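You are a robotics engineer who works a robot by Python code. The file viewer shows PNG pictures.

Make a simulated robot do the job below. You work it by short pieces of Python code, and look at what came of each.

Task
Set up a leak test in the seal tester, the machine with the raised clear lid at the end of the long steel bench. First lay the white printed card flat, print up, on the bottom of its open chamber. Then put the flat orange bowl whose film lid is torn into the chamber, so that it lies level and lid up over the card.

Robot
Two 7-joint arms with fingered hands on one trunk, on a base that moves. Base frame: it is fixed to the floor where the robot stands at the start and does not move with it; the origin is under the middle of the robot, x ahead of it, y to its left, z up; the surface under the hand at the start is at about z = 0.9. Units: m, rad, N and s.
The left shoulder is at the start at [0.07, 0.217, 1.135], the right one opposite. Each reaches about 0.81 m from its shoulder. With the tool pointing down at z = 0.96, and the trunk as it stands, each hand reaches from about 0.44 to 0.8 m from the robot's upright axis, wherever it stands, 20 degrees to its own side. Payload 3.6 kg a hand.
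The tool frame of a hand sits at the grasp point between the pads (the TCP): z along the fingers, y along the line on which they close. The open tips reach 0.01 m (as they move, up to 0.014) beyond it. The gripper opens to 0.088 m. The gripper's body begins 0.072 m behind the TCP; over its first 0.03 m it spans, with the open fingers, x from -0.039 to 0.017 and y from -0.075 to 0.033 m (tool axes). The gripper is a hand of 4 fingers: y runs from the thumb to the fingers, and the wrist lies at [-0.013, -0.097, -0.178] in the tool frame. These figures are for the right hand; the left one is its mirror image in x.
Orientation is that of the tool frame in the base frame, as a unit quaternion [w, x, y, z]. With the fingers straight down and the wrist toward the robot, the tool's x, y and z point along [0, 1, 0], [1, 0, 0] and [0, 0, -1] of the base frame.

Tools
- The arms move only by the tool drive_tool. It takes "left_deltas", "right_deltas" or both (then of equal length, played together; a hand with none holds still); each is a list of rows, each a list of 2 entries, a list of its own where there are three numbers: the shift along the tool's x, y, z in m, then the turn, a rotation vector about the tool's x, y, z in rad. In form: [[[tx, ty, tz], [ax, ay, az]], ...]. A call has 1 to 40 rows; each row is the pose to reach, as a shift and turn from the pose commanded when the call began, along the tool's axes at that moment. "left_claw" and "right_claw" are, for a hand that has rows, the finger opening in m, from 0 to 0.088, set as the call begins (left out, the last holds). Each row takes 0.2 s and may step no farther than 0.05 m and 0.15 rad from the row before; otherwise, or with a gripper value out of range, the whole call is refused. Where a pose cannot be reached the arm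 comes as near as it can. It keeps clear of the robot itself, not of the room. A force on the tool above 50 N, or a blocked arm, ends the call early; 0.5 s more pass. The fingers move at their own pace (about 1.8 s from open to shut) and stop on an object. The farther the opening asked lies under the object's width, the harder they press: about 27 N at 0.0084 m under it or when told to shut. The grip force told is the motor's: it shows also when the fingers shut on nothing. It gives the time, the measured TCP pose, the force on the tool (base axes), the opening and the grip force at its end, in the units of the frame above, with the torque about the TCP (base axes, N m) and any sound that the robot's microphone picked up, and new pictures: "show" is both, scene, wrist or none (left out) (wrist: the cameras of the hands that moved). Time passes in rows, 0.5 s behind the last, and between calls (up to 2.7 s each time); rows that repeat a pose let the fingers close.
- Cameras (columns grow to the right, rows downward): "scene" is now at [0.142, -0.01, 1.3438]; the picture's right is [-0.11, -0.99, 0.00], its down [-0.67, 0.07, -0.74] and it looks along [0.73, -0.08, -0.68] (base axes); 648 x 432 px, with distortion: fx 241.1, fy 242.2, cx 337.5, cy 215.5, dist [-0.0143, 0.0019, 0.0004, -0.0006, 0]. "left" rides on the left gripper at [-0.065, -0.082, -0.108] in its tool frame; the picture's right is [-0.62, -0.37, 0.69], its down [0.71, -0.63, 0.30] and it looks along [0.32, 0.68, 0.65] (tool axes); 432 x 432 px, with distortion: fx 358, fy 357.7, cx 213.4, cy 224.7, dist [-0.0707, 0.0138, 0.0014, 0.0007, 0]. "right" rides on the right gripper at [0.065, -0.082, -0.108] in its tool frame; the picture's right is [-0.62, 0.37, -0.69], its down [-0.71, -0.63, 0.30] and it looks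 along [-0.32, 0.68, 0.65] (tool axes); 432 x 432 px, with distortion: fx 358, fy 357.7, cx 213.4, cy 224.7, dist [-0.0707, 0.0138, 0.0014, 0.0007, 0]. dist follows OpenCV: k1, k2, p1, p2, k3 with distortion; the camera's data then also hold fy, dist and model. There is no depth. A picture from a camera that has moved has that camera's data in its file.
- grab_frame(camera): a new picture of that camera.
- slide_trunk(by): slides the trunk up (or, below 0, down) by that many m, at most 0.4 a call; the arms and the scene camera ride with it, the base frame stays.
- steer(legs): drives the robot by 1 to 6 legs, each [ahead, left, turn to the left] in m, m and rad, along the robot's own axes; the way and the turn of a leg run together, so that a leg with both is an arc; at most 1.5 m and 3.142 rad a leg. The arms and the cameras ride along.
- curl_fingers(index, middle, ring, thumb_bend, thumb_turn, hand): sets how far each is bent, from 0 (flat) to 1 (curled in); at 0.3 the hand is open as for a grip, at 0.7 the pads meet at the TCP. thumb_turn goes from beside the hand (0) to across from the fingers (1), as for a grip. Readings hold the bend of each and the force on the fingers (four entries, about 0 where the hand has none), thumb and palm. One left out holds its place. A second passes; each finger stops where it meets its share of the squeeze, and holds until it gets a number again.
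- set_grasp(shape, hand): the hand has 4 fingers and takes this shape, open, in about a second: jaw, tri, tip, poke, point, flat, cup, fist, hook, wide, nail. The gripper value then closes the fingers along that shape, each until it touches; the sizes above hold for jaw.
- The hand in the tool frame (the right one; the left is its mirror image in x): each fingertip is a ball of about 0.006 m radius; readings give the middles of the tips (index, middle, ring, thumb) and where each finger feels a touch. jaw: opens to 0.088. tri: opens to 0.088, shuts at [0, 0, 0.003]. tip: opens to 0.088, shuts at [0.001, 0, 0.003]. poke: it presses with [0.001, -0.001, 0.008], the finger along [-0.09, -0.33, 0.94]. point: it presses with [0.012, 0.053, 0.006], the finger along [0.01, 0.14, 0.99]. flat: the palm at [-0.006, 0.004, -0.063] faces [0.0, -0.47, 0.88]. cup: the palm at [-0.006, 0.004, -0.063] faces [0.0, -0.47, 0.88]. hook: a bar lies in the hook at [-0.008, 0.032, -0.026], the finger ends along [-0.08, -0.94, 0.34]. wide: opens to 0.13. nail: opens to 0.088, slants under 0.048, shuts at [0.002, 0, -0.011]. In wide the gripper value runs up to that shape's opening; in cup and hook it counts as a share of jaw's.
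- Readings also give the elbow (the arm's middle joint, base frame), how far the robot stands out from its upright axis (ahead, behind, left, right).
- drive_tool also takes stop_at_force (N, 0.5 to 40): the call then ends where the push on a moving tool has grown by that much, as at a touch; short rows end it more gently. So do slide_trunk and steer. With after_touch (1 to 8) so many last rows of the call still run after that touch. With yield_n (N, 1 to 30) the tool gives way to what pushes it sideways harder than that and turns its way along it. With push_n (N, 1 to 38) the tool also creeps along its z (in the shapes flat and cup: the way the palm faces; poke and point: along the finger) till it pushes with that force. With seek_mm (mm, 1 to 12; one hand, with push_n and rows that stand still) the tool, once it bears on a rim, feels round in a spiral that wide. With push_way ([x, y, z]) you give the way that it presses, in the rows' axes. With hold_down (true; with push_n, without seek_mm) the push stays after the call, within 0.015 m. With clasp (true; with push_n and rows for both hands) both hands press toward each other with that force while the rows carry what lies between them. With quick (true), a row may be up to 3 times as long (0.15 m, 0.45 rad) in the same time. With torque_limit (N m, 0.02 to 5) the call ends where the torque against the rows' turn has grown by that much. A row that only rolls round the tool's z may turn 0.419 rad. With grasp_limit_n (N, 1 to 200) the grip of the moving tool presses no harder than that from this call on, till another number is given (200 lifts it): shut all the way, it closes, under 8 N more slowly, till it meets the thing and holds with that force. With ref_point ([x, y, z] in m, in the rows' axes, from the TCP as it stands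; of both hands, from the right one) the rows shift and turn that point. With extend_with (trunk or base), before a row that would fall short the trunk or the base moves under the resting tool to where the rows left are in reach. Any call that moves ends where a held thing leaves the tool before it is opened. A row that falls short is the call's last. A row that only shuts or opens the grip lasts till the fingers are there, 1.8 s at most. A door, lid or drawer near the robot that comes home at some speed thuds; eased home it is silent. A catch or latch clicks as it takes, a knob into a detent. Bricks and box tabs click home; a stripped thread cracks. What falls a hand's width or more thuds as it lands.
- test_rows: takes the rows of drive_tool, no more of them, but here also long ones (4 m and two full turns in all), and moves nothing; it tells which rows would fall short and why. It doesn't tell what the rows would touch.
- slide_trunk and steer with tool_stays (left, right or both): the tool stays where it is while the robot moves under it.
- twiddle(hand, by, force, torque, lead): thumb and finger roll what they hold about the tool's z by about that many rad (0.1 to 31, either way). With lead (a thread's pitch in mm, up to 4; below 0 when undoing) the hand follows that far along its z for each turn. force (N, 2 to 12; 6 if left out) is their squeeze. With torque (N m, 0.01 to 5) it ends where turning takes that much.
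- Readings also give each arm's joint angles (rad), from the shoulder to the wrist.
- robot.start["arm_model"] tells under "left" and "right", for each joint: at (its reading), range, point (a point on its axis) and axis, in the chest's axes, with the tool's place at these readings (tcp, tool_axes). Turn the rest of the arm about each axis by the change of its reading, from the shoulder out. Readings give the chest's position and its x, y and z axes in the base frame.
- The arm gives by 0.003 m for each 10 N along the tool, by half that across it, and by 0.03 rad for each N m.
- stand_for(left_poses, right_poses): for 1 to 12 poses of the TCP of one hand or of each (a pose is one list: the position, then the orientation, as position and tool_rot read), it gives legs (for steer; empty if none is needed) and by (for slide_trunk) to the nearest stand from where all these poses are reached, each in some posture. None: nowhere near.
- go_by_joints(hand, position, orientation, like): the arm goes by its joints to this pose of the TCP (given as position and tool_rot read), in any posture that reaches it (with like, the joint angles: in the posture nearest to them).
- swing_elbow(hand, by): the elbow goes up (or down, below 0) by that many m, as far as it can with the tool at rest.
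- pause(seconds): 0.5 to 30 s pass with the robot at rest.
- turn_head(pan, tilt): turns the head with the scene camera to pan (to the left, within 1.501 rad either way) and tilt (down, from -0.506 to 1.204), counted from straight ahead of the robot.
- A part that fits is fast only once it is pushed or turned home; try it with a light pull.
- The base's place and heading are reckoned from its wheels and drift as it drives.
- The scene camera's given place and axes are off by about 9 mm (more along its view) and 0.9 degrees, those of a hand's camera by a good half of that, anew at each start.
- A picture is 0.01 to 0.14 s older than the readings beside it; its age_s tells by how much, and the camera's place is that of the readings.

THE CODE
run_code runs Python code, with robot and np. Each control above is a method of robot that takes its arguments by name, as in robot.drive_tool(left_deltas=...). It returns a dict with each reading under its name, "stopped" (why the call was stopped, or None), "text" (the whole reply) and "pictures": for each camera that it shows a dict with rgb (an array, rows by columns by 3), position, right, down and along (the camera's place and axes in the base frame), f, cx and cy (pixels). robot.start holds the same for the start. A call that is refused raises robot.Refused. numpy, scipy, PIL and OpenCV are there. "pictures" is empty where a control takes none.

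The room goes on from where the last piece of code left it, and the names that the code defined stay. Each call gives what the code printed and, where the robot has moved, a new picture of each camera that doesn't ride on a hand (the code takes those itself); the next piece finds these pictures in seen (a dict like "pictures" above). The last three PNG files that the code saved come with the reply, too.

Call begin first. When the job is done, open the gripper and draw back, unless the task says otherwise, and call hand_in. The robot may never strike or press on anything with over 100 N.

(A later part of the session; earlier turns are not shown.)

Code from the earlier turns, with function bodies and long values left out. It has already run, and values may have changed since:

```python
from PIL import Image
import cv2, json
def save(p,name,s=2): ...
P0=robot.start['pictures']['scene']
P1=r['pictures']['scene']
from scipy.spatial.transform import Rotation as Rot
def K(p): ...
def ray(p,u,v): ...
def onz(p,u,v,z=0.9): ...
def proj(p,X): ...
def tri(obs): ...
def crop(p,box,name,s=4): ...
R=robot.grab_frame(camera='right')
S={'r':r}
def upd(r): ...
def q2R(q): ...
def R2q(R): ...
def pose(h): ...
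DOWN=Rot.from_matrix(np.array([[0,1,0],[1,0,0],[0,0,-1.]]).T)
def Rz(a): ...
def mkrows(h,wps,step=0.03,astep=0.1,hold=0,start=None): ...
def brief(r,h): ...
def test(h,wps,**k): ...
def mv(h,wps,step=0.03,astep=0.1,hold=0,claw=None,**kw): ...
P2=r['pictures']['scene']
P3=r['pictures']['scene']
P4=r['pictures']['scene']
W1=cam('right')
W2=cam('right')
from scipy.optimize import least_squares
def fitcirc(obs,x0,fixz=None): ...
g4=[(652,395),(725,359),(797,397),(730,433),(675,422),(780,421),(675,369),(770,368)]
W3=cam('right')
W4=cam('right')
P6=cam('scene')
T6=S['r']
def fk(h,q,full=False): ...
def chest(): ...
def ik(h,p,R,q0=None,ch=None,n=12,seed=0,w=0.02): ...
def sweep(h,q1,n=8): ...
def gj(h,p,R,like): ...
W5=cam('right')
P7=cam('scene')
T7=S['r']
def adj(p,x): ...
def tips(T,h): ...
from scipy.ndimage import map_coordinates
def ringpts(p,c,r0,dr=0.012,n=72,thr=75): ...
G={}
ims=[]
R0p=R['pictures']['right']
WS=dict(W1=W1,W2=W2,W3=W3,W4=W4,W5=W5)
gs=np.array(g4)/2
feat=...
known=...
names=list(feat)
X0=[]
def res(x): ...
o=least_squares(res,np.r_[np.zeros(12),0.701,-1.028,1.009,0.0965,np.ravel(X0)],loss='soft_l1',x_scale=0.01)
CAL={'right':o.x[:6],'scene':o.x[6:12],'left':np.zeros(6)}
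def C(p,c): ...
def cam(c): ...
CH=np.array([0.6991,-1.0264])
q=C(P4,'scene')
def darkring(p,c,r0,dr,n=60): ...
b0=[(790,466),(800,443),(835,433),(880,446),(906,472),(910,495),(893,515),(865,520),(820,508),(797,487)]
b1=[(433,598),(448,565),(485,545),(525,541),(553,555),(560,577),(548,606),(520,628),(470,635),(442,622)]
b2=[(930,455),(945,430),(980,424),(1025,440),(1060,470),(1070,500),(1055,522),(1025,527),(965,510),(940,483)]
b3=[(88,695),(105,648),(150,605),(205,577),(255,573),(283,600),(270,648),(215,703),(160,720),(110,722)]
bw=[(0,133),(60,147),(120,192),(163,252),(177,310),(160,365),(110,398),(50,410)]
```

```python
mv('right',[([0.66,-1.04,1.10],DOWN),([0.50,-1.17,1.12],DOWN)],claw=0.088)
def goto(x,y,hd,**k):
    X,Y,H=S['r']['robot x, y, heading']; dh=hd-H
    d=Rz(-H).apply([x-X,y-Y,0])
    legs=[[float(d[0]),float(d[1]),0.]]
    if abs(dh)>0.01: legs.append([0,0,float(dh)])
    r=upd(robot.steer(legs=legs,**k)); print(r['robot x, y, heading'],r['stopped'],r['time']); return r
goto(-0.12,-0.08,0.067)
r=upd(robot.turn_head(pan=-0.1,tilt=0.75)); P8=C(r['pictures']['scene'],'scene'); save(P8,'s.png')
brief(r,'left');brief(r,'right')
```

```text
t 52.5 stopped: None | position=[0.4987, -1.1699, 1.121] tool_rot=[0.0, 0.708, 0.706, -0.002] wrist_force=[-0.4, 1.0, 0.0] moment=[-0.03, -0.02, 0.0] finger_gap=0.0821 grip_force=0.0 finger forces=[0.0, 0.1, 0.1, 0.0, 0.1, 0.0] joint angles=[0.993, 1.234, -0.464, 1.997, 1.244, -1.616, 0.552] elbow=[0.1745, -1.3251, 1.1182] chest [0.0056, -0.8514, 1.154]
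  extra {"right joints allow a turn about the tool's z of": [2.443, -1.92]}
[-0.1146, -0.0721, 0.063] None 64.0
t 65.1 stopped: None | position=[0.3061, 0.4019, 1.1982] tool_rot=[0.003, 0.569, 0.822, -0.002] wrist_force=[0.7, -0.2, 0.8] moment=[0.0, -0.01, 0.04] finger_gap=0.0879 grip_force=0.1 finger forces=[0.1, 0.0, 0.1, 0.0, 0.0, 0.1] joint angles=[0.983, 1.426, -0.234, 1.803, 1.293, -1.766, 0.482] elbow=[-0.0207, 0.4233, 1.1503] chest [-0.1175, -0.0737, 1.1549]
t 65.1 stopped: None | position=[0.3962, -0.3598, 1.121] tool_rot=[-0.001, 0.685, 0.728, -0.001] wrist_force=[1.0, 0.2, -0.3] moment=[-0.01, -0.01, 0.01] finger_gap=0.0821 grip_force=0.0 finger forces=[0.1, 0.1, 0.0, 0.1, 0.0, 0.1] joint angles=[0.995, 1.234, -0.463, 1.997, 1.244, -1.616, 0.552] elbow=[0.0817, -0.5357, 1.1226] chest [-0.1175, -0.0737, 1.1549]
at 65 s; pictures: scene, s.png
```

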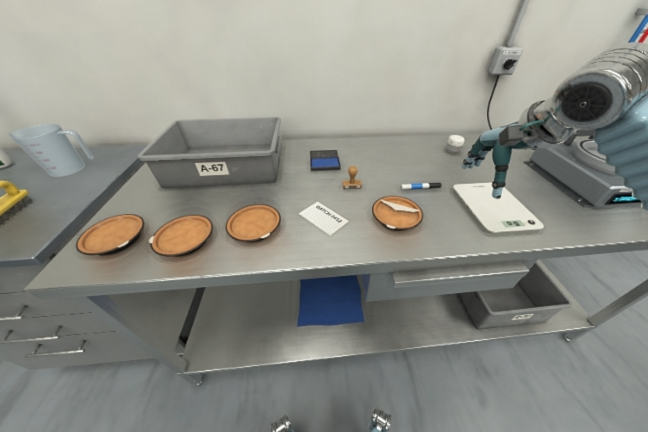

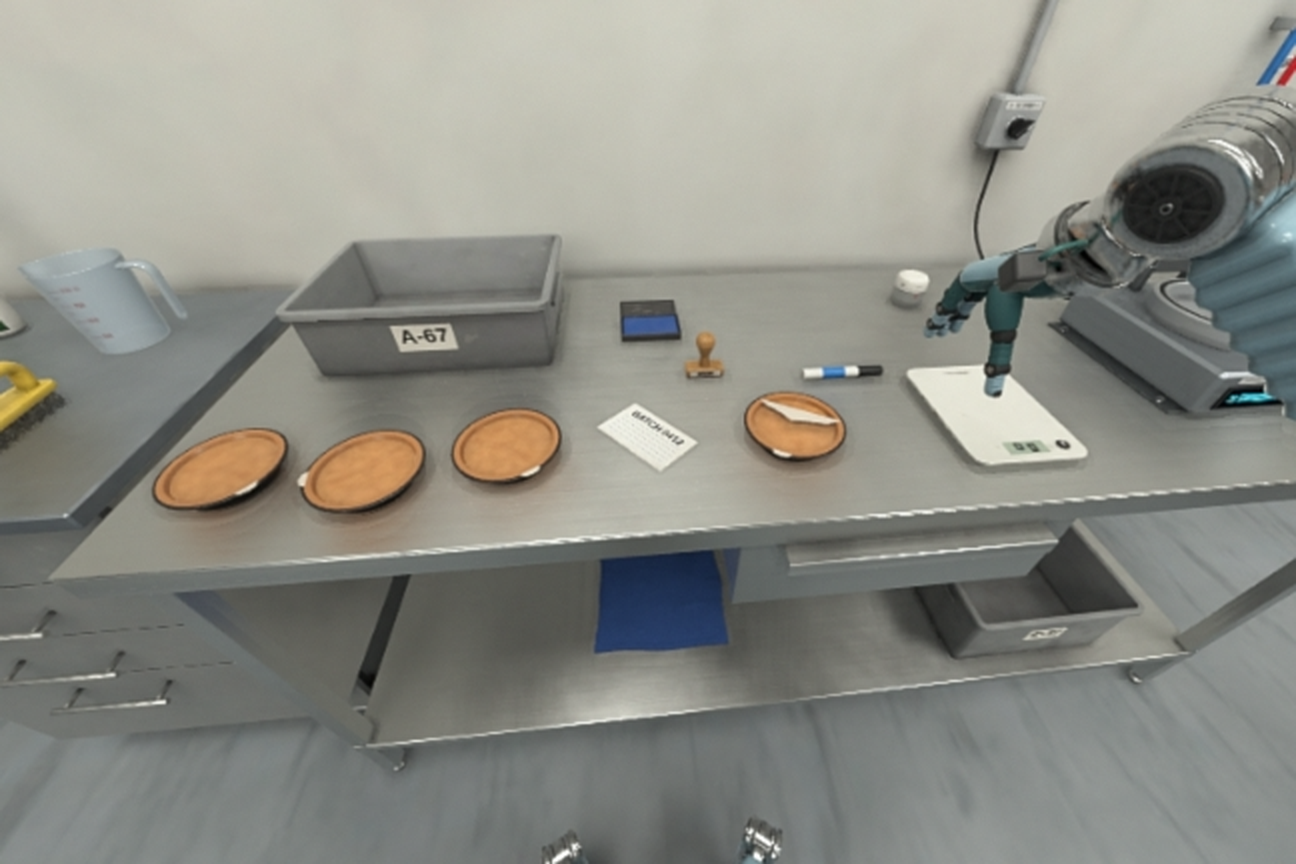

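```python
BH=0.067
def Rb(pitch=0,yaw=0,roll=0): return Rz(BH+yaw)*Rot.from_rotvec([0,-pitch,0])*Rot.from_rotvec([roll,0,0])*DOWN
t=test('right',[([0.39,-0.34,1.04],Rb(0.5)),([0.40,-0.34,0.97],Rb(0.85))])
mv('right',[([0.39,-0.34,1.04],Rb(0.5))],claw=0.02,hold=2)
W6=cam('right'); save(W6,'w1.png')
mv('right',[([0.40,-0.34,0.975],Rb(0.85))],hold=2,stop_at_force=5)
W7=cam('right'); save(W7,'w2.png')
```

```text
every row is in reach
right fingertips at the last pose, as now bent (base frame): [[0.434, -0.331, 1.004], [0.437, -0.345, 1.006], [0.435, -0.359, 1.008], [0.369, -0.341, 0.932]]
t 67.8 stopped: None | position=[0.3913, -0.3378, 1.0414] tool_rot=[0.168, 0.664, 0.706, 0.181] wrist_force=[0.1, 0.0, -0.1] moment=[0.02, -0.02, 0.03] finger_gap=0.0196 grip_force=0.1 finger forces=[0.0, 0.0, 0.0, 0.0, 0.0, 0.1] joint angles=[0.654, 1.801, -0.721, 2.428, 0.539, -0.709, 1.332] elbow=[-0.0304, -0.5599, 1.2042] chest [-0.1174, -0.0736, 1.1549]
  extra {'left_mean force': [0.02, 0.14, -0.21], 'right_mean force': [0.01, 0.19, -0.09], "right joints allow a turn about the tool's z of": [1.92, -6.283]}
t 71.0 stopped: None | position=[0.4002, -0.3424, 0.9732] tool_rot=[0.284, 0.621, 0.666, 0.299] wrist_force=[0.7, -0.1, -0.3] moment=[-0.04, -0.02, 0.0] finger_gap=0.0196 grip_force=0.0 finger forces=[0.0, 0.0, 0.0, 0.0, 0.0, 0.1] joint angles=[0.616, 1.672, -1.162, 2.353, -0.672, -0.82, 2.101] elbow=[-0.0074, -0.5653, 1.1623] chest [-0.1176, -0.0736, 1.1549]
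  extra {'left_mean force': [0.12, 0.1, -0.03], 'right_mean force': [-0.05, -0.24, 0.09], "right joints allow a turn about the tool's z of": [2.094, -0.698]}
at 71 s; pictures: scene, w1.png, w2.png
```

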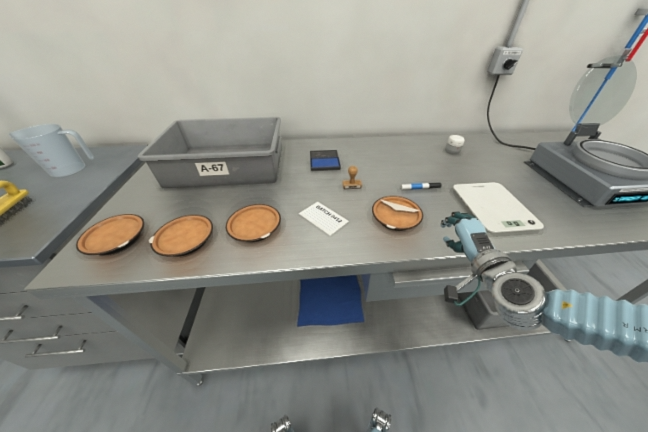

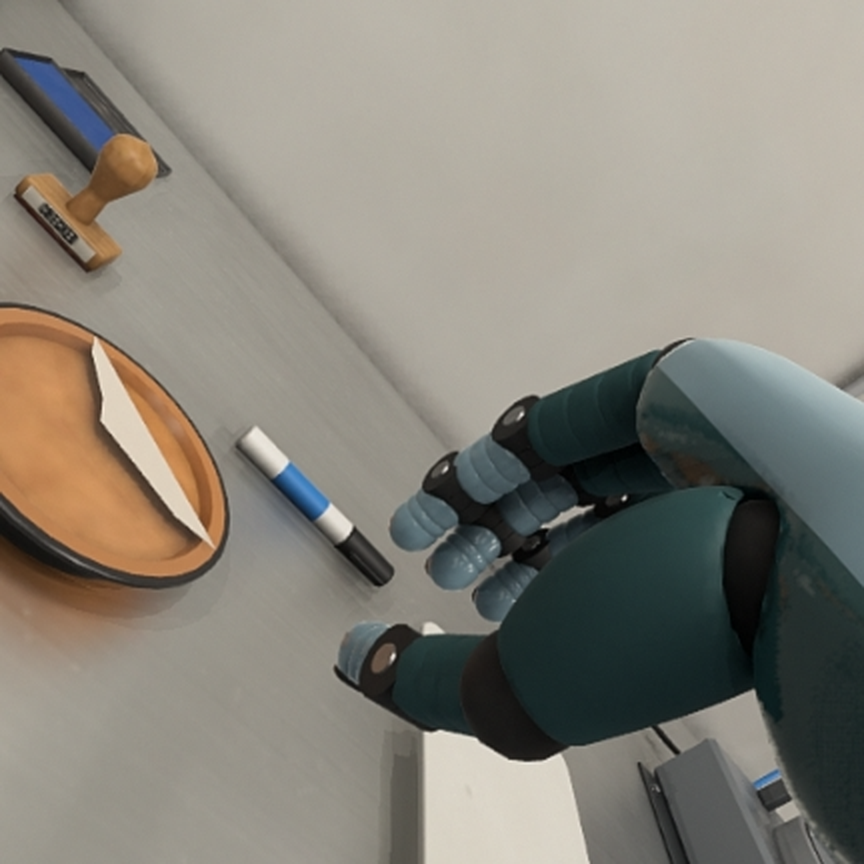

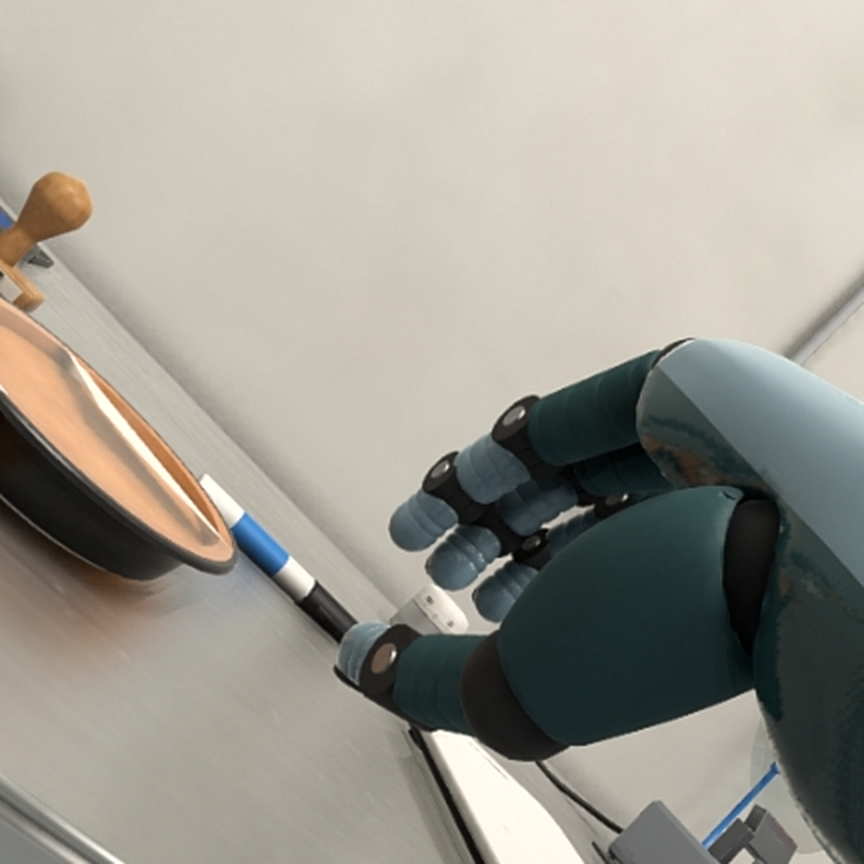

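```python
def rect(p,name,target,fov=0.6,N=900):
    # re-render as an upright pinhole view aimed at target
    a=np.array(target)-p['position'];a/=np.linalg.norm(a); rr=np.cross(a,[0,0,1.]);rr/=np.linalg.norm(rr);d=np.cross(a,rr)
    f=N/2/np.tan(fov/2); u,v=np.meshgrid(np.arange(N),np.arange(N))
    X=p['position']+a+((u-N/2)/f)[...,None]*rr+((v-N/2)/f)[...,None]*d
    uv=proj(p,X.reshape(-1,3)).reshape(N,N,2).astype(np.float32)
    im=cv2.remap(p['rgb'],uv[...,0],uv[...,1],cv2.INTER_CUBIC); Image.fromarray(im).save(name)
    return dict(rgb=im,position=p['position'],right=rr,down=d,along=a,f=f,fy=f,cx=N/2,cy=N/2,dist=np.zeros(5))
mv('right',[([0.39,-0.255,0.965],Rb(0.95))],hold=2,stop_at_force=5)
W8=cam('right'); V8=rect(W8,'w1.png',[0.52,-0.267,0.915],fov=0.75)
mv('right',[([0.39,-0.255,1.0],Rb(0.7)),([0.40,-0.23,1.06],Rb(0.1))],hold=2)
W9=cam('right'); save(W9,'w2.png')
mv('right',[([0.42,-0.06,1.0],Rb(0.0))],hold=2)
W10=cam('right'); save(W10,'w3.png')
```

```text
t 75.1 stopped: None | position=[0.3912, -0.254, 0.9673] tool_rot=[0.309, 0.607, 0.65, 0.336] wrist_force=[-0.1, -0.8, 0.6] moment=[0.01, 0.01, -0.01] finger_gap=0.0196 grip_force=0.1 finger forces=[0.0, 0.1, 0.1, 0.1, 0.1, 0.1] joint angles=[0.567, 1.354, -1.187, 2.382, -0.754, -1.079, 1.885] elbow=[0.0359, -0.5438, 1.0905] chest [-0.1176, -0.0736, 1.1549]
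  extra {'left_mean force': [-0.15, 0.0, -0.13], 'right_mean force': [-0.14, 0.31, -0.13], "right joints allow a turn about the tool's z of": [2.269, -1.047]}
t 77.6 stopped: None | position=[0.3981, -0.2299, 1.0597] tool_rot=[0.035, 0.682, 0.729, 0.039] wrist_force=[-0.2, 0.1, -1.2] moment=[0.04, -0.01, -0.01] finger_gap=0.0196 grip_force=0.0 finger forces=[0.1, 0.0, 0.0, 0.0, 0.0, 0.0] joint angles=[1.166, 1.066, -0.908, 2.19, 0.951, -1.513, 0.955] elbow=[0.126, -0.5086, 1.1113] chest [-0.1178, -0.0753, 1.1561]
  extra {'left_mean force': [-0.03, 0.07, -0.04], 'right_mean force': [-0.16, -0.05, 0.26], "right joints allow a turn about the tool's z of": [2.443, -3.665]}
t 79.6 stopped: None | position=[0.4207, -0.0587, 0.9966] tool_rot=[0.0, 0.683, 0.731, -0.001] wrist_force=[-0.3, 0.5, -0.2] moment=[0.03, -0.04, -0.01] finger_gap=0.0196 grip_force=0.1 finger forces=[0.0, 0.1, 0.0, 0.0, 0.1, 0.1] joint angles=[1.241, 0.456, -1.162, 1.815, 0.726, -1.642, 1.133] elbow=[0.2225, -0.3709, 1.083] chest [-0.1188, -0.0738, 1.1561]
  extra {'left_mean force': [0.17, -0.13, 0.17], 'right_mean force': [0.14, 0.23, -0.39], "right joints allow a turn about the tool's z of": [1.92, -2.793]}
at 80 s; pictures: scene, w1.png, w2.png, w3.png
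```

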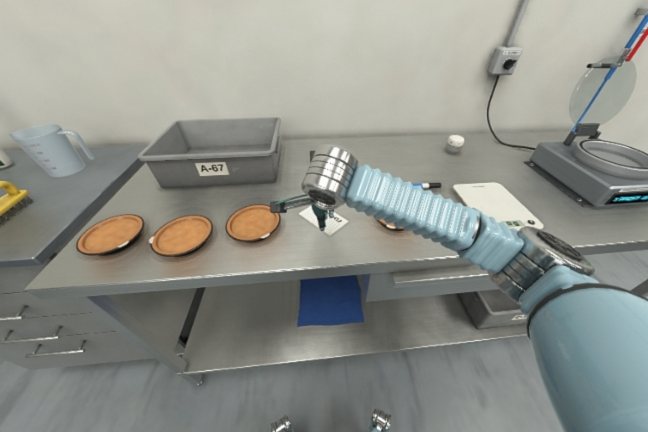

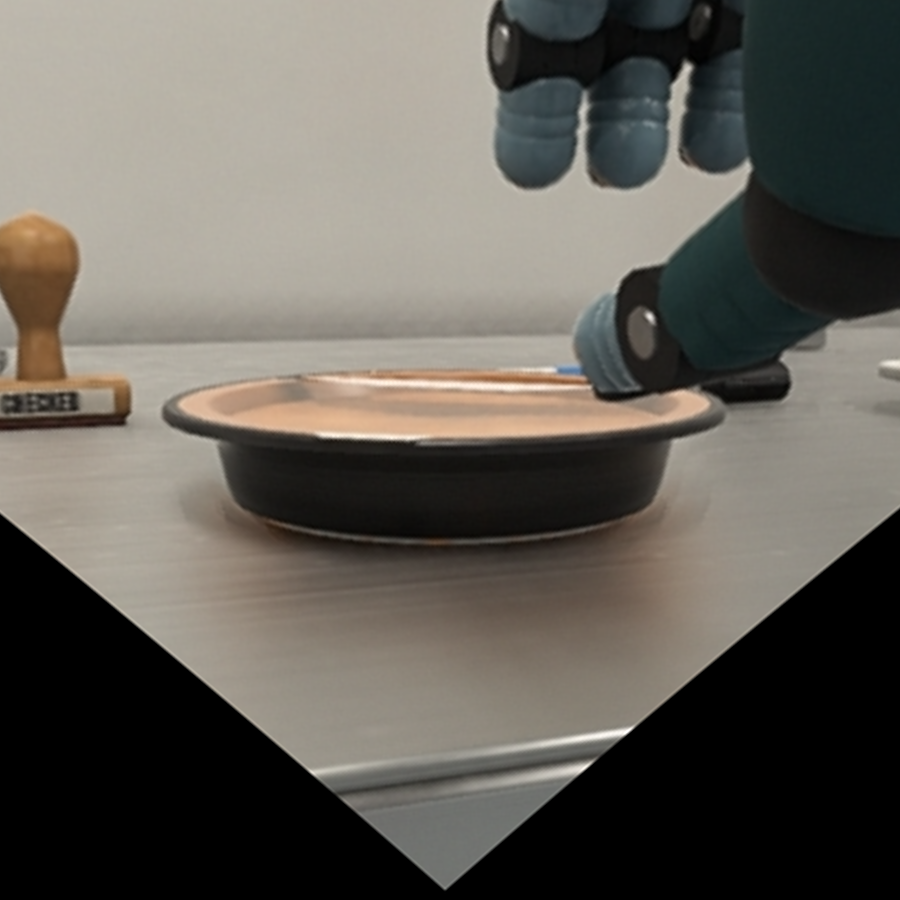

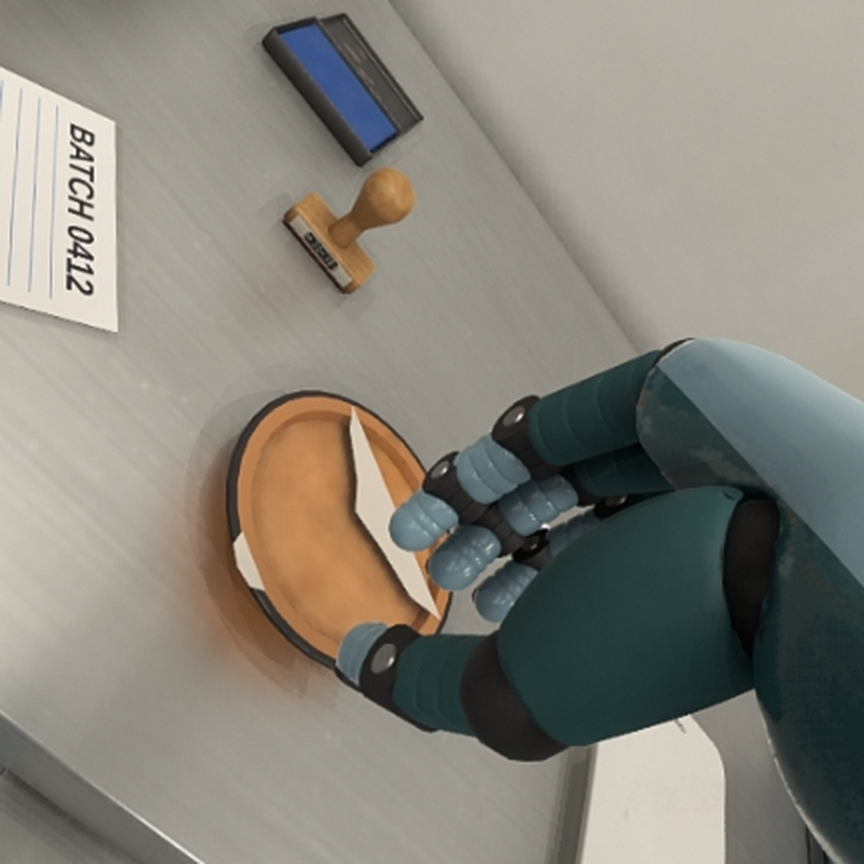

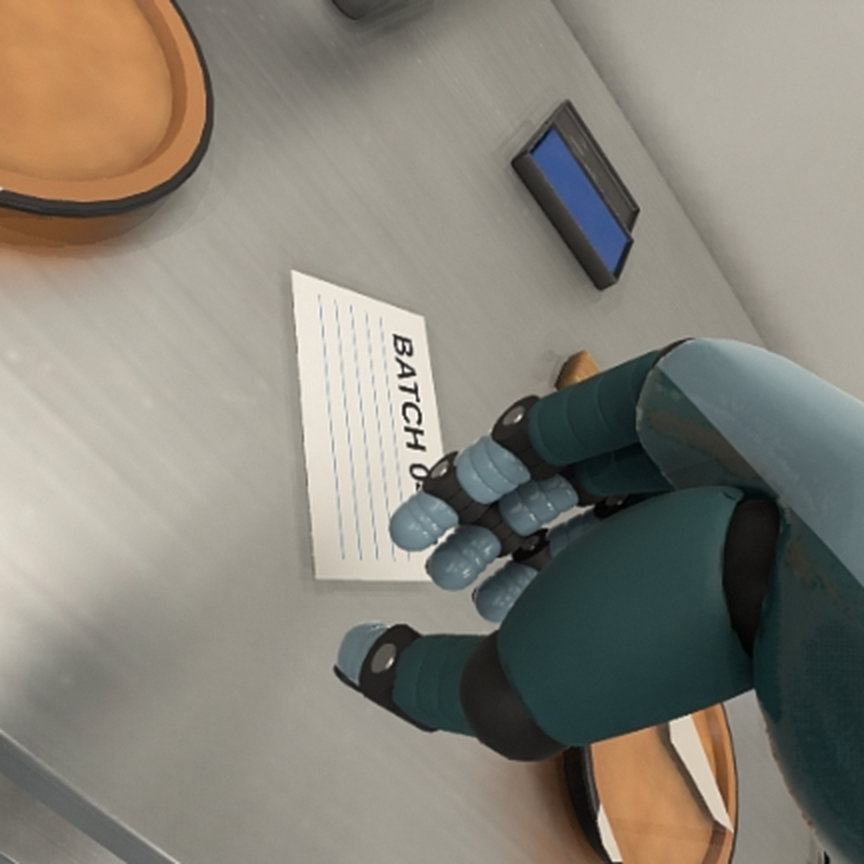

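```python
print('c1',tri([(W9,116/2-.25,121/2-.25),(W10,424/2-.25,316/2-.25)]))
for n,p,(u,v) in [('c1',W9,(116,121)),('c2',W9,(118,331)),('c1',W10,(424,316)),('c4',W10,(292,269)),('c3',W10,(316,579))]: print(n,onz(p,u/2-.25,v/2-.25))
bw9=[(226,500),(235,445),(262,408),(310,391),(360,402),(410,445),(275,625),(325,665),(452,600)]
bw6=[(0,302),(70,320),(140,365),(200,435),(229,505),(215,560)]
b8=[(2*163,2*411),(2*726,2*409),(2*440,2*443),(2*300,2*439),(2*600,2*436)]
print(fitcirc([(W9,bw9),(W6,bw6),(C(R0p,'right'),bw)],[0.5,-0.26,0.93,0.07]))
print(V8['position'],V8['f'])
for n,(u,v) in dict(L=(163,411),R=(726,409),wl=(218,443),wr=(671,442),bl=(240,505),br=(652,505)).items():
    o_,d=ray(V8,u,v); Bc=np.array([0.521,-0.267]); t=((Bc-o_[:2])@d[:2])/(d[:2]@d[:2]); X=o_+t*d; print(n,X,np.hypot(*(X[:2]-Bc)))
mv('right',[([0.40,-0.06,1.0],Rb(0.3)),([0.39,-0.06,0.965],Rb(0.9))],hold=2)
W11=cam('right'); V11=rect(W11,'w1.png',[0.527,-0.06,0.90],fov=0.7)
```

```text
c1 (array([ 0.6107, -0.0452,  0.9009]), [array([-0.,  0.]), array([ 0., -0.])])
c1 [ 0.6119 -0.0448  0.9   ]
c2 [ 0.5212 -0.1328  0.9   ]
c1 [ 0.6118 -0.0454  0.9   ]
c4 [0.5585 0.0089 0.9   ]
c3 [ 0.4677 -0.08    0.9   ]
(array([ 0.5207, -0.2688,  0.9306,  0.0689]), np.float64(0.004834958385864049), np.float64(0.0027299840897314063))
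[ 0.2494 -0.1949  0.9642] 1143.2154928609743
L [ 0.5218 -0.1982  0.927 ] 0.06876149174606556
R [ 0.489  -0.3256  0.9274] 0.06674782848821653
wl [ 0.5242 -0.2107  0.9185] 0.056392148256696674
wr [ 0.4972 -0.3158  0.9186] 0.05430486569435982
bl [ 0.5248 -0.2155  0.9029] 0.051687177913677
br [ 0.4996 -0.3125  0.9028] 0.05027860419705413
t 82.0 stopped: None | position=[0.3885, -0.0613, 0.9655] tool_rot=[0.299, 0.616, 0.657, 0.316] wrist_force=[0.2, -0.3, 0.1] moment=[0.0, 0.0, -0.02] finger_gap=0.0196 grip_force=0.0 finger forces=[0.1, 0.0, 0.0, 0.1, 0.0, 0.0] joint angles=[1.07, 0.609, -1.646, 2.15, -0.52, -1.569, 1.637] elbow=[0.1884, -0.4074, 1.0378] chest [-0.1168, -0.0738, 1.1556]
  extra {'left_mean force': [-0.14, 0.04, -0.27], 'right_mean force': [-0.48, 0.0, 0.26], "right joints allow a turn about the tool's z of": [1.396, -2.094]}
at 82 s; pictures: scene, w1.png
```

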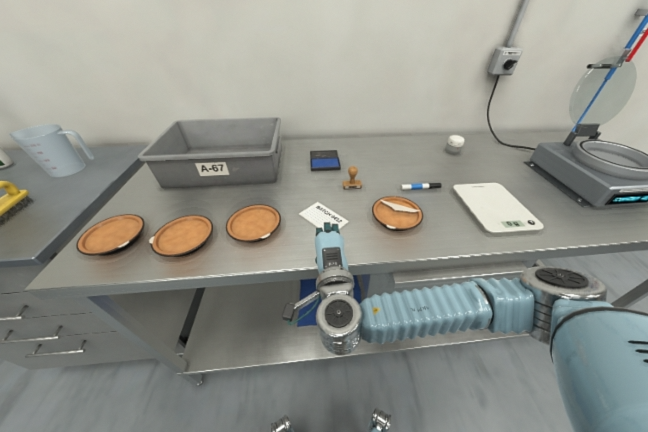

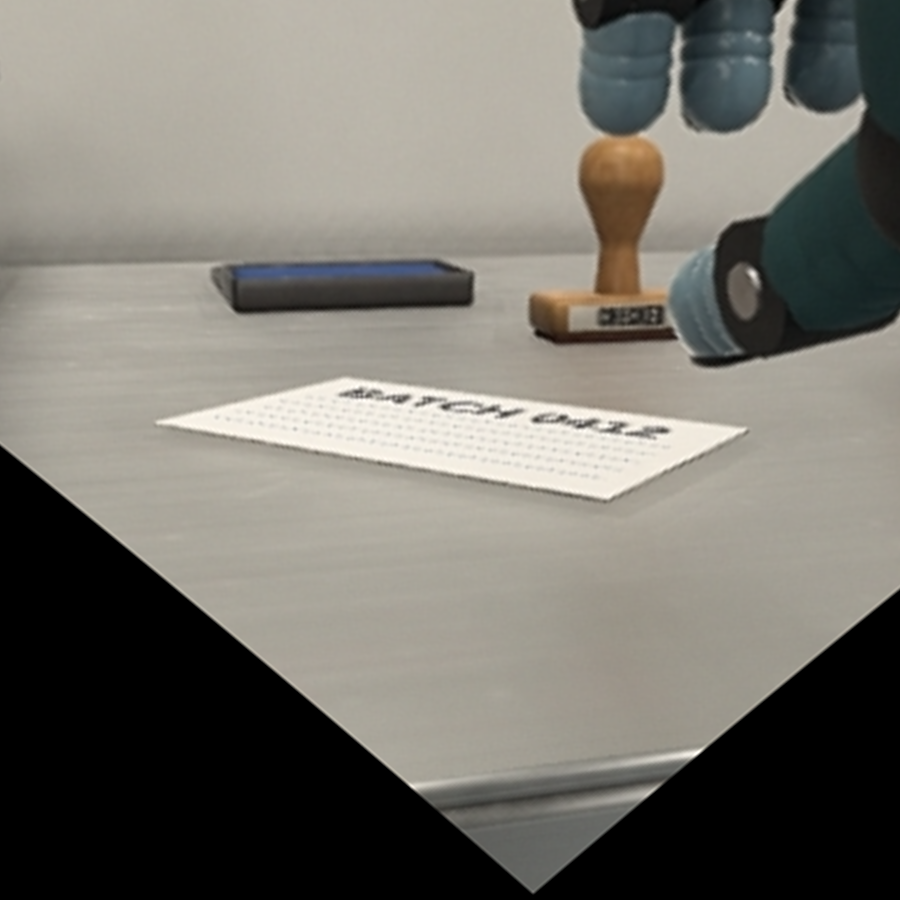

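```python
for p,(u,v) in [(W10,(0,731)),(W10,(160,850)),(W9,(0,712)),(W9,(200,860))]: print(onz(p,u/2,v/2,0.899))
for u,v in [(415,786),(690,750)]: print(onz(V11,u,v,0.899))
cc=np.array([0.540,-0.0622]); ca=np.radians(44.3); ax=np.array([np.cos(ca),np.sin(ca)])
pp=cc+0.018*ax
Rd=Rz(ca)*DOWN
pt=np.r_[pp,0.93]+Rd.apply([0.004,0,0])
mv('right',[([0.42,-0.06,1.0],Rb(0.3)),(pt+[0,0,0.06],Rd)],claw=0.04)
r=mv('right',[(pt,Rd)],hold=2); print(r['right_fingertips'])
W=cam('right'); save(W,'w1.png')
```

```text
[ 0.3697 -0.0355  0.899 ]
[ 0.3726 -0.0899  0.899 ]
[ 0.3789 -0.2102  0.899 ]
[ 0.3841 -0.2992  0.899 ]
[ 0.3739 -0.0242  0.899 ]
[ 0.3757 -0.0581  0.899 ]
t 85.3 stopped: None | position=[0.5503, -0.0457, 0.9922] tool_rot=[-0.001, 0.387, 0.922, 0.0] wrist_force=[-0.2, -0.3, 0.0] moment=[0.0, -0.03, 0.03] finger_gap=0.0381 grip_force=0.0 finger forces=[0.1, 0.1, 0.1, 0.1, 0.0, 0.0] joint angles=[1.367, 0.269, -1.148, 1.038, 1.229, -1.133, -0.031] elbow=[0.238, -0.3173, 1.112] chest [-0.1174, -0.0732, 1.1578]
  extra {"right joints allow a turn about the tool's z of": [1.571, -0.524]}
t 86.3 stopped: None | position=[0.5496, -0.0479, 0.9297] tool_rot=[0.001, 0.388, 0.922, -0.001] wrist_force=[-0.4, 0.6, 0.0] moment=[-0.02, 0.03, 0.01] finger_gap=0.0381 grip_force=0.0 finger forces=[0.1, 0.0, 0.1, 0.0, 0.0, 0.2] joint angles=[1.292, 0.286, -1.216, 1.037, 1.22, -1.016, -0.035] elbow=[0.231, -0.322, 1.0887] chest [-0.1176, -0.0725, 1.1541]
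  extra {'left_mean force': [0.22, -0.46, -0.11], 'right_mean force': [0.48, -0.15, 0.13], "right joints allow a turn about the tool's z of": [1.571, -0.524]}
[[0.0046, 0.0266, 0.0042], [-0.0086, 0.0256, 0.0034], [-0.0236, 0.0255, 0.0002], [0.0007, -0.027, 0.0033]]
at 86 s; pictures: scene, w1.png
```

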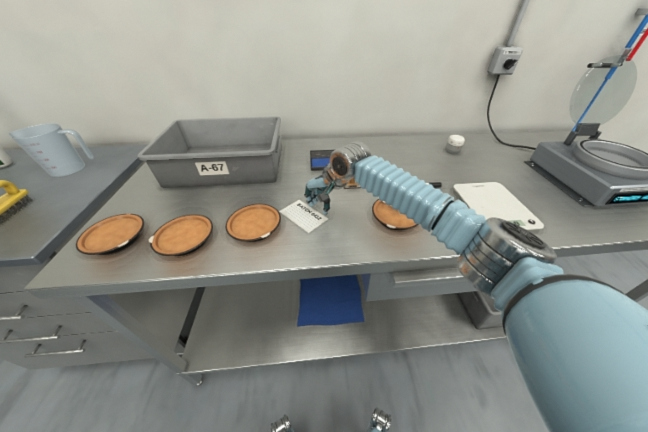

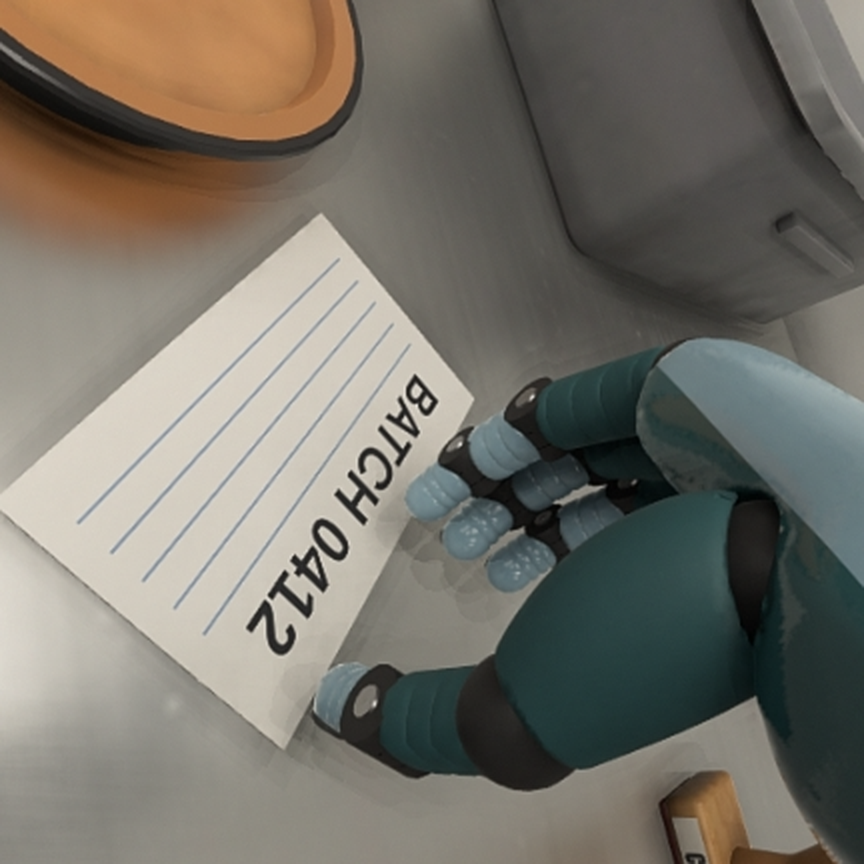

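```python
for n,(u,v) in dict(c4=(321,213),c1=(474,399),c2=(285,749),c3=(0,505)).items(): print(n,onz(W,u/2-.25,v/2-.25))
r=upd(robot.pause(seconds=2)); brief(r,'right')
Wb=cam('right'); print(np.abs(Wb['rgb'].astype(int)-W['rgb']).mean())
save(Wb,'w1.png'); P9=cam('scene'); 
a=np.hstack([P8['rgb'][150:290,200:460],P9['rgb'][150:290,200:460]]); Image.fromarray(a).resize((1560,420),Image.BICUBIC).save('s.png')
```

```text
c4 [0.5702 0.0696 0.9   ]
c1 [0.6237 0.0152 0.9   ]
c2 [ 0.533 -0.074  0.9  ]
c3 [ 0.4803 -0.0198  0.9   ]
t 88.4 stopped: None | position=[0.5501, -0.0469, 0.9277] tool_rot=[0.0, 0.388, 0.922, 0.0] wrist_force=[0.5, 0.4, 0.1] moment=[0.02, -0.01, 0.0] finger_gap=0.0381 grip_force=0.0 finger forces=[0.0, 0.1, 0.1, 0.0, 0.1, 0.1] joint angles=[1.29, 0.286, -1.216, 1.037, 1.22, -1.014, -0.035] elbow=[0.2347, -0.3195, 1.0869] chest [-0.1174, -0.0727, 1.1541]
  extra {'left_mean force': [0.15, -0.07, 0.2], 'right_mean force': [-0.02, -0.14, 0.31]}
15.106470764746227
at 88 s; pictures: scene, w1.png, s.png
```

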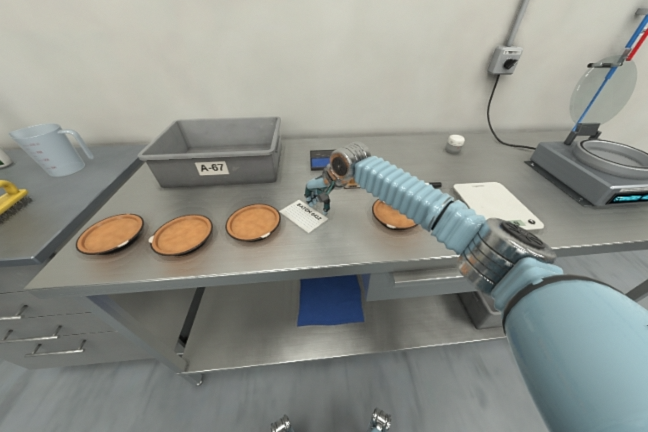

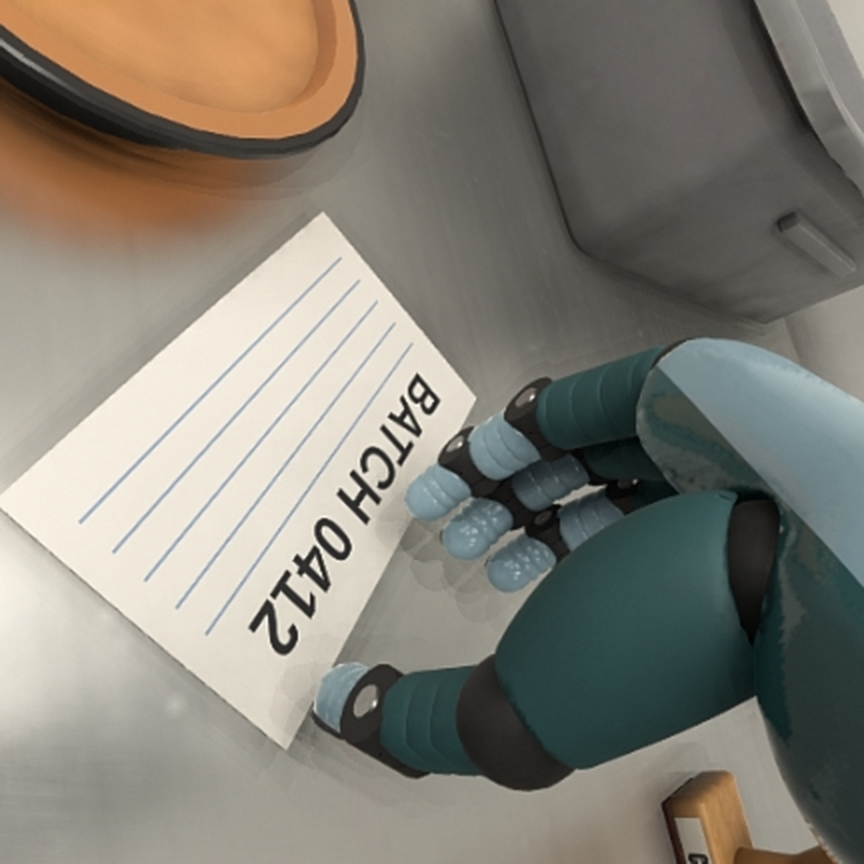

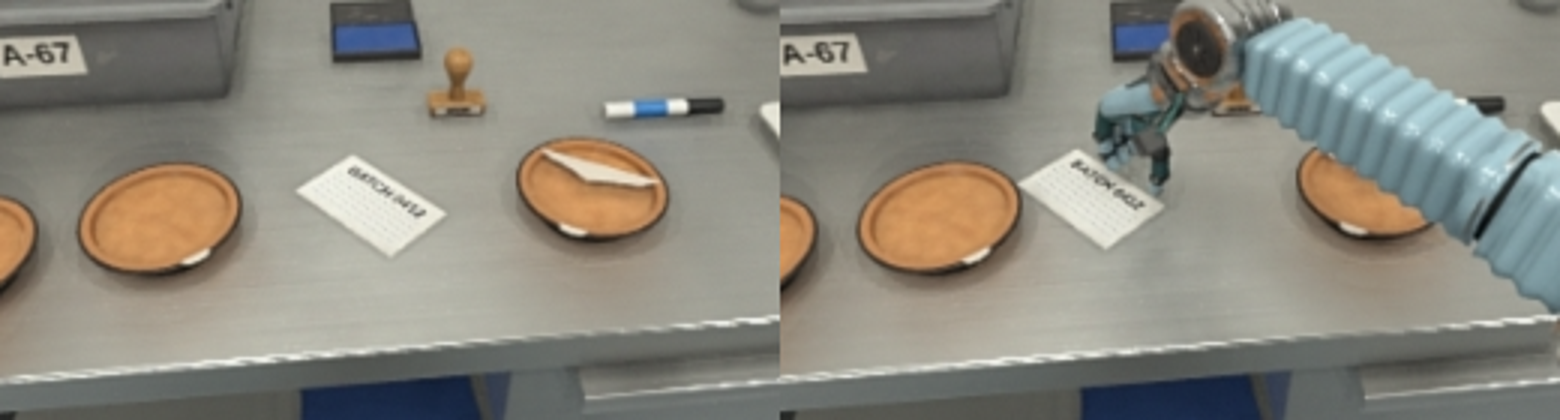

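```python
def cardfit(p,z=0.9,roi=None,half=0.12,name=None,thr=None):
    # top-down rectified view round roi
    N=int(2*half/0.0004); g=np.linspace(half,-half,N); 
    Xg,Yg=np.meshgrid(roi[0]+g,roi[1]+g,indexing='ij')
    X=np.stack([Xg,Yg,np.full_like(Xg,z)],-1).reshape(-1,3)
    uv=proj(p,X).reshape(N,N,2).astype(np.float32)
    Cc=(X-p['position']); zz=Cc@p['along']; bad=(zz<0.02)|(np.hypot(Cc@p['right'],Cc@p['down'])>1.9*zz)
    uv[bad.reshape(N,N)]=-10
    im=cv2.remap(p['rgb'],uv[...,0],uv[...,1],cv2.INTER_CUBIC)
    def topx(x,y): return (int(round((roi[1]+half-y)/(2*half)*(N-1))),int(round((roi[0]+half-x)/(2*half)*(N-1))))
    def tow(u,v): return np.array([roi[0]+half-v/(N-1)*2*half,roi[1]+half-u/(N-1)*2*half])
    return im,topx,tow
def cardpoly(c,a,L=0.127,Wd=0.076):
    ax=np.array([np.cos(a),np.sin(a)]);ay=np.array([-ax[1],ax[0]])
    return [np.array(c)+sx*L/2*ax+sy*Wd/2*ay for sx,sy in[(1,1),(1,-1),(-1,-1),(-1,1)]]
def showcard(p,c,a,name,z=0.9,half=0.12,extra=None):
    im,tp,tw=cardfit(p,z,c,half); im=im.copy()
    cv2.polylines(im,[np.array([tp(*x) for x in cardpoly(c,a)])],True,(255,0,0),1)
    for h in ['right']:
        for t in tips(S['r'],h): cv2.circle(im,tp(t[0],t[1]),4,(0,255,0),1)
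    if extra: extra(im,tp)
    Image.fromarray(im).save(name); return tw
cc=np.array([0.552,-0.0022]); ca=np.radians(44.6); ax=np.array([np.cos(ca),np.sin(ca)])
pp=cc+0.018*ax; Rd=Rz(ca)*DOWN
pt=np.r_[pp,0.922]+Rd.apply([0.004,0,0])
r=mv('right',[(pt+[0,0,0.008],Rd),(pt,Rd)],step=0.02,hold=2)
W=cam('right'); showcard(W,cc,ca,'w1.png')
```

```text
t 90.1 stopped: None | position=[0.5608, 0.0137, 0.9226] tool_rot=[0.001, 0.388, 0.922, -0.001] wrist_force=[0.1, 0.1, 0.2] moment=[-0.02, 0.0, -0.04] finger_gap=0.0381 grip_force=0.1 finger forces=[0.0, 0.0, 0.0, 0.1, 0.1, 0.0] joint angles=[1.33, 0.031, -1.21, 0.726, 1.203, -0.97, -0.091] elbow=[0.2359, -0.2524, 1.0976] chest [-0.1176, -0.0723, 1.1541]
  extra {'left_mean force': [-0.08, -0.39, -0.28], 'right_mean force': [0.34, -0.13, -0.71], "right joints allow a turn about the tool's z of": [1.047, -0.175]}
at 90 s; pictures: scene, w1.png
```

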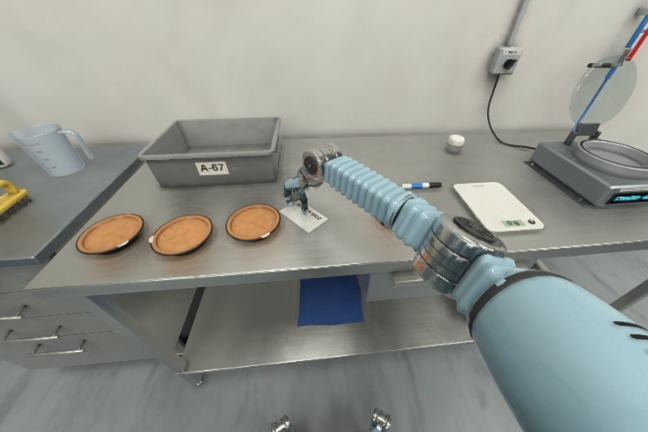

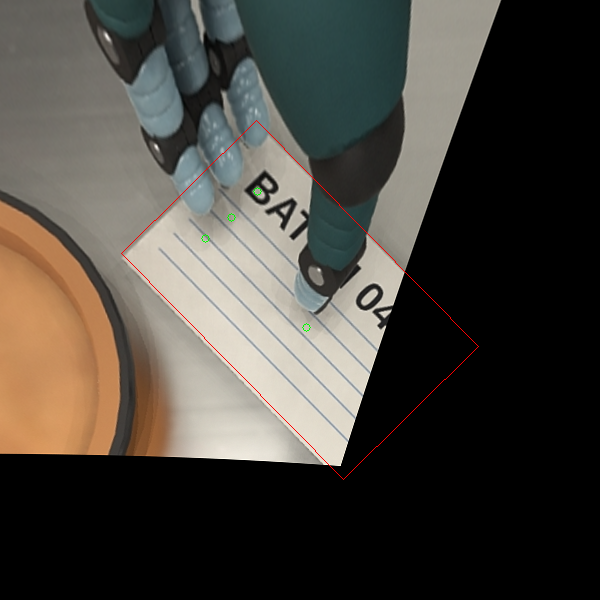

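```python
r=mv('right',[(np.r_[pt[:2],0.90],Rd)],step=0.002,stop_at_force=2)
print(r['right_fingertips'])
p0,R0=pose('right')
Rn=Rz(np.radians(24))*DOWN
r=mv('right',[(p0,Rd),([0.50,-0.025,p0[2]],Rn)],step=0.006,astep=0.03,push_n=3,hold=1)
print(r['right_fingertips'])
p1,R1=pose('right')
c_rel=R0.inv().apply(np.r_[cc,0.9]-p0); c_now=(p1+R1.apply(c_rel))[:2]; print(c_now)
W=cam('right'); showcard(W,c_now,np.radians(24),'w1.png')
```

```text
t 92.0 stopped: stopped in row 7 (right hand): the force on the tool changed by as much as was asked; the commanded pose now lies on the row's line, as far along as the tool got | position=[0.5624, 0.0137, 0.9126] tool_rot=[0.0, 0.383, 0.924, 0.001] wrist_force=[-0.5, 0.0, 2.0] moment=[0.0, 0.02, -0.01] finger_gap=0.0387 grip_force=0.1 finger forces=[0.2, 0.0, 0.0, 0.0, 0.1, 0.0] joint angles=[1.318, 0.01, -1.204, 0.686, 1.208, -0.953, -0.127] elbow=[0.2361, -0.2428, 1.0946] chest [-0.1174, -0.0728, 1.1541]
  extra {"right joints allow a turn about the tool's z of": [0.873, -0.175], 'stopped in row 7 (right hand)': "the force on the tool changed by as much as was asked; the commanded pose now lies on the row's line, as far along as the tool got"}
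[[0.0053, 0.0258, 0.0029], [-0.0086, 0.0256, 0.0034], [-0.0236, 0.0255, 0.0002], [0.0007, -0.027, 0.0033]]
t 95.3 stopped: None | position=[0.4997, -0.0256, 0.9125] tool_rot=[0.001, 0.544, 0.839, 0.0] wrist_force=[1.3, 0.5, 2.8] moment=[-0.05, 0.09, 0.03] finger_gap=0.0406 grip_force=0.1 finger forces=[0.0, 0.1, 0.0, 0.0, 2.9, 0.1] joint angles=[1.23, 0.344, -1.292, 1.374, 0.834, -1.134, 0.681] elbow=[0.2251, -0.3377, 1.0708] chest [-0.118, -0.0729, 1.1541]
  extra {'right_touch': [None, None, None, [0.0032, -0.0306, 0.0099]], "right joints allow a turn about the tool's z of": [1.396, -1.396]}
[[0.0053, 0.0258, 0.0029], [-0.0086, 0.0256, 0.0034], [-0.0236, 0.0255, 0.0002], [-0.0003, -0.0263, 0.0018]]
[ 0.4843 -0.0368]
at 95 s; pictures: scene, w1.png
```

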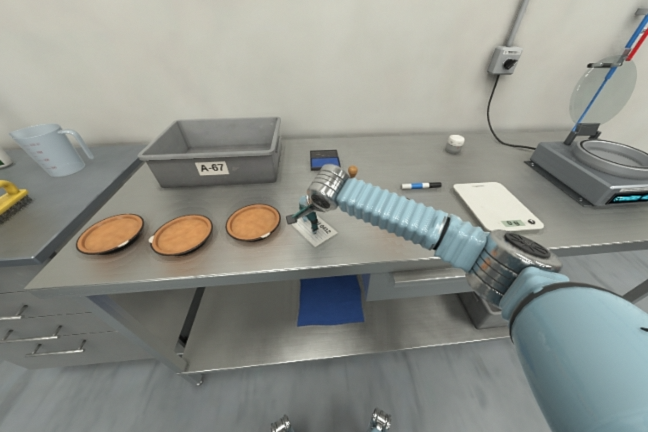

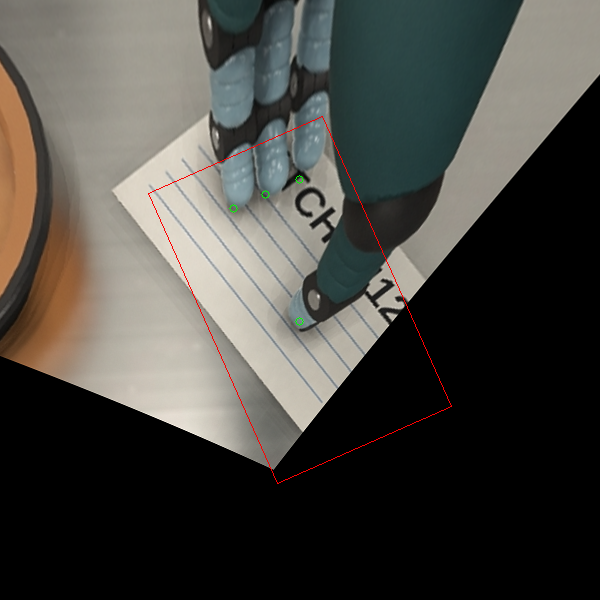

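```python
def Rw(yaw,pitch=0,roll=0): return Rz(yaw)*Rot.from_rotvec([0,-pitch,0])*Rot.from_rotvec([roll,0,0])*DOWN
cc=np.array([0.502,-0.0309]); ca=np.radians(38.3); ax=np.array([np.cos(ca),np.sin(ca)])
Rd=Rw(ca,-0.075); pt=np.r_[cc+0.018*ax,0.919]+Rd.apply([0.002,0,0])
p0,R0=pose('right')
mv('right',[(p0+[0,0,0.01],R0),(pt+[0,0,0.004],Rd),(pt,Rd)],step=0.01,astep=0.06,hold=1)
r=mv('right',[(np.r_[pt[:2],0.90],Rd)],step=0.002,stop_at_force=2)
p0,R0=pose('right')
r=mv('right',[(p0,Rd)],hold=6,push_n=4); print(r['right_fingertips'])
```

```text
t 97.0 stopped: None | position=[0.5142, -0.0179, 0.9183] tool_rot=[-0.018, 0.436, 0.899, -0.034] wrist_force=[0.2, 0.9, -0.6] moment=[-0.03, -0.01, 0.03] finger_gap=0.0397 grip_force=0.1 finger forces=[0.1, 0.0, 0.0, 0.0, 0.0, 0.0] joint angles=[1.271, 0.25, -1.244, 1.148, 1.068, -1.115, 0.248] elbow=[0.232, -0.3095, 1.0808] chest [-0.1175, -0.0726, 1.1541]
  extra {"right joints allow a turn about the tool's z of": [1.222, -0.873]}
t 98.3 stopped: stopped in row 4 (right hand): the force on the tool changed by as much as was asked; the commanded pose now lies on the row's line, as far along as the tool got | position=[0.5145, -0.0184, 0.9142] tool_rot=[-0.016, 0.437, 0.899, -0.035] wrist_force=[0.0, -0.7, 0.9] moment=[-0.01, -0.01, 0.03] finger_gap=0.0406 grip_force=0.0 finger forces=[0.0, 0.0, 0.0, 0.1, 0.1, 0.1] joint angles=[1.264, 0.25, -1.246, 1.147, 1.063, -1.11, 0.25] elbow=[0.2316, -0.3137, 1.0786] chest [-0.1172, -0.0727, 1.1541]
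  extra {"right joints allow a turn about the tool's z of": [1.222, -0.873], 'stopped in row 4 (right hand)': "the force on the tool changed by as much as was asked; the commanded pose now lies on the row's line, as far along as the tool got"}
t 100.2 stopped: None | position=[0.5128, -0.0185, 0.9151] tool_rot=[-0.016, 0.438, 0.898, -0.032] wrist_force=[0.7, 0.3, 3.9] moment=[0.1, -0.07, -0.02] finger_gap=0.0403 grip_force=0.2 finger forces=[4.4, 0.0, 0.0, 0.1, 0.0, 0.0] joint angles=[1.26, 0.253, -1.244, 1.152, 1.059, -1.103, 0.251] elbow=[0.2312, -0.3126, 1.0773] chest [-0.118, -0.0728, 1.1541]
  extra {'left_mean force': [0.13, -0.13, 0.0], 'right_mean force': [-0.03, 0.17, 4.34], 'right_touch': [[0.0092, 0.0267, 0.0102], None, None, None], "right joints allow a turn about the tool's z of": [1.222, -0.873]}
[[0.0052, 0.0256, 0.0034], [-0.0086, 0.0256, 0.0034], [-0.0236, 0.0255, 0.0002], [-0.0001, -0.0265, 0.0021]]
at 100 s; pictures: scene
```

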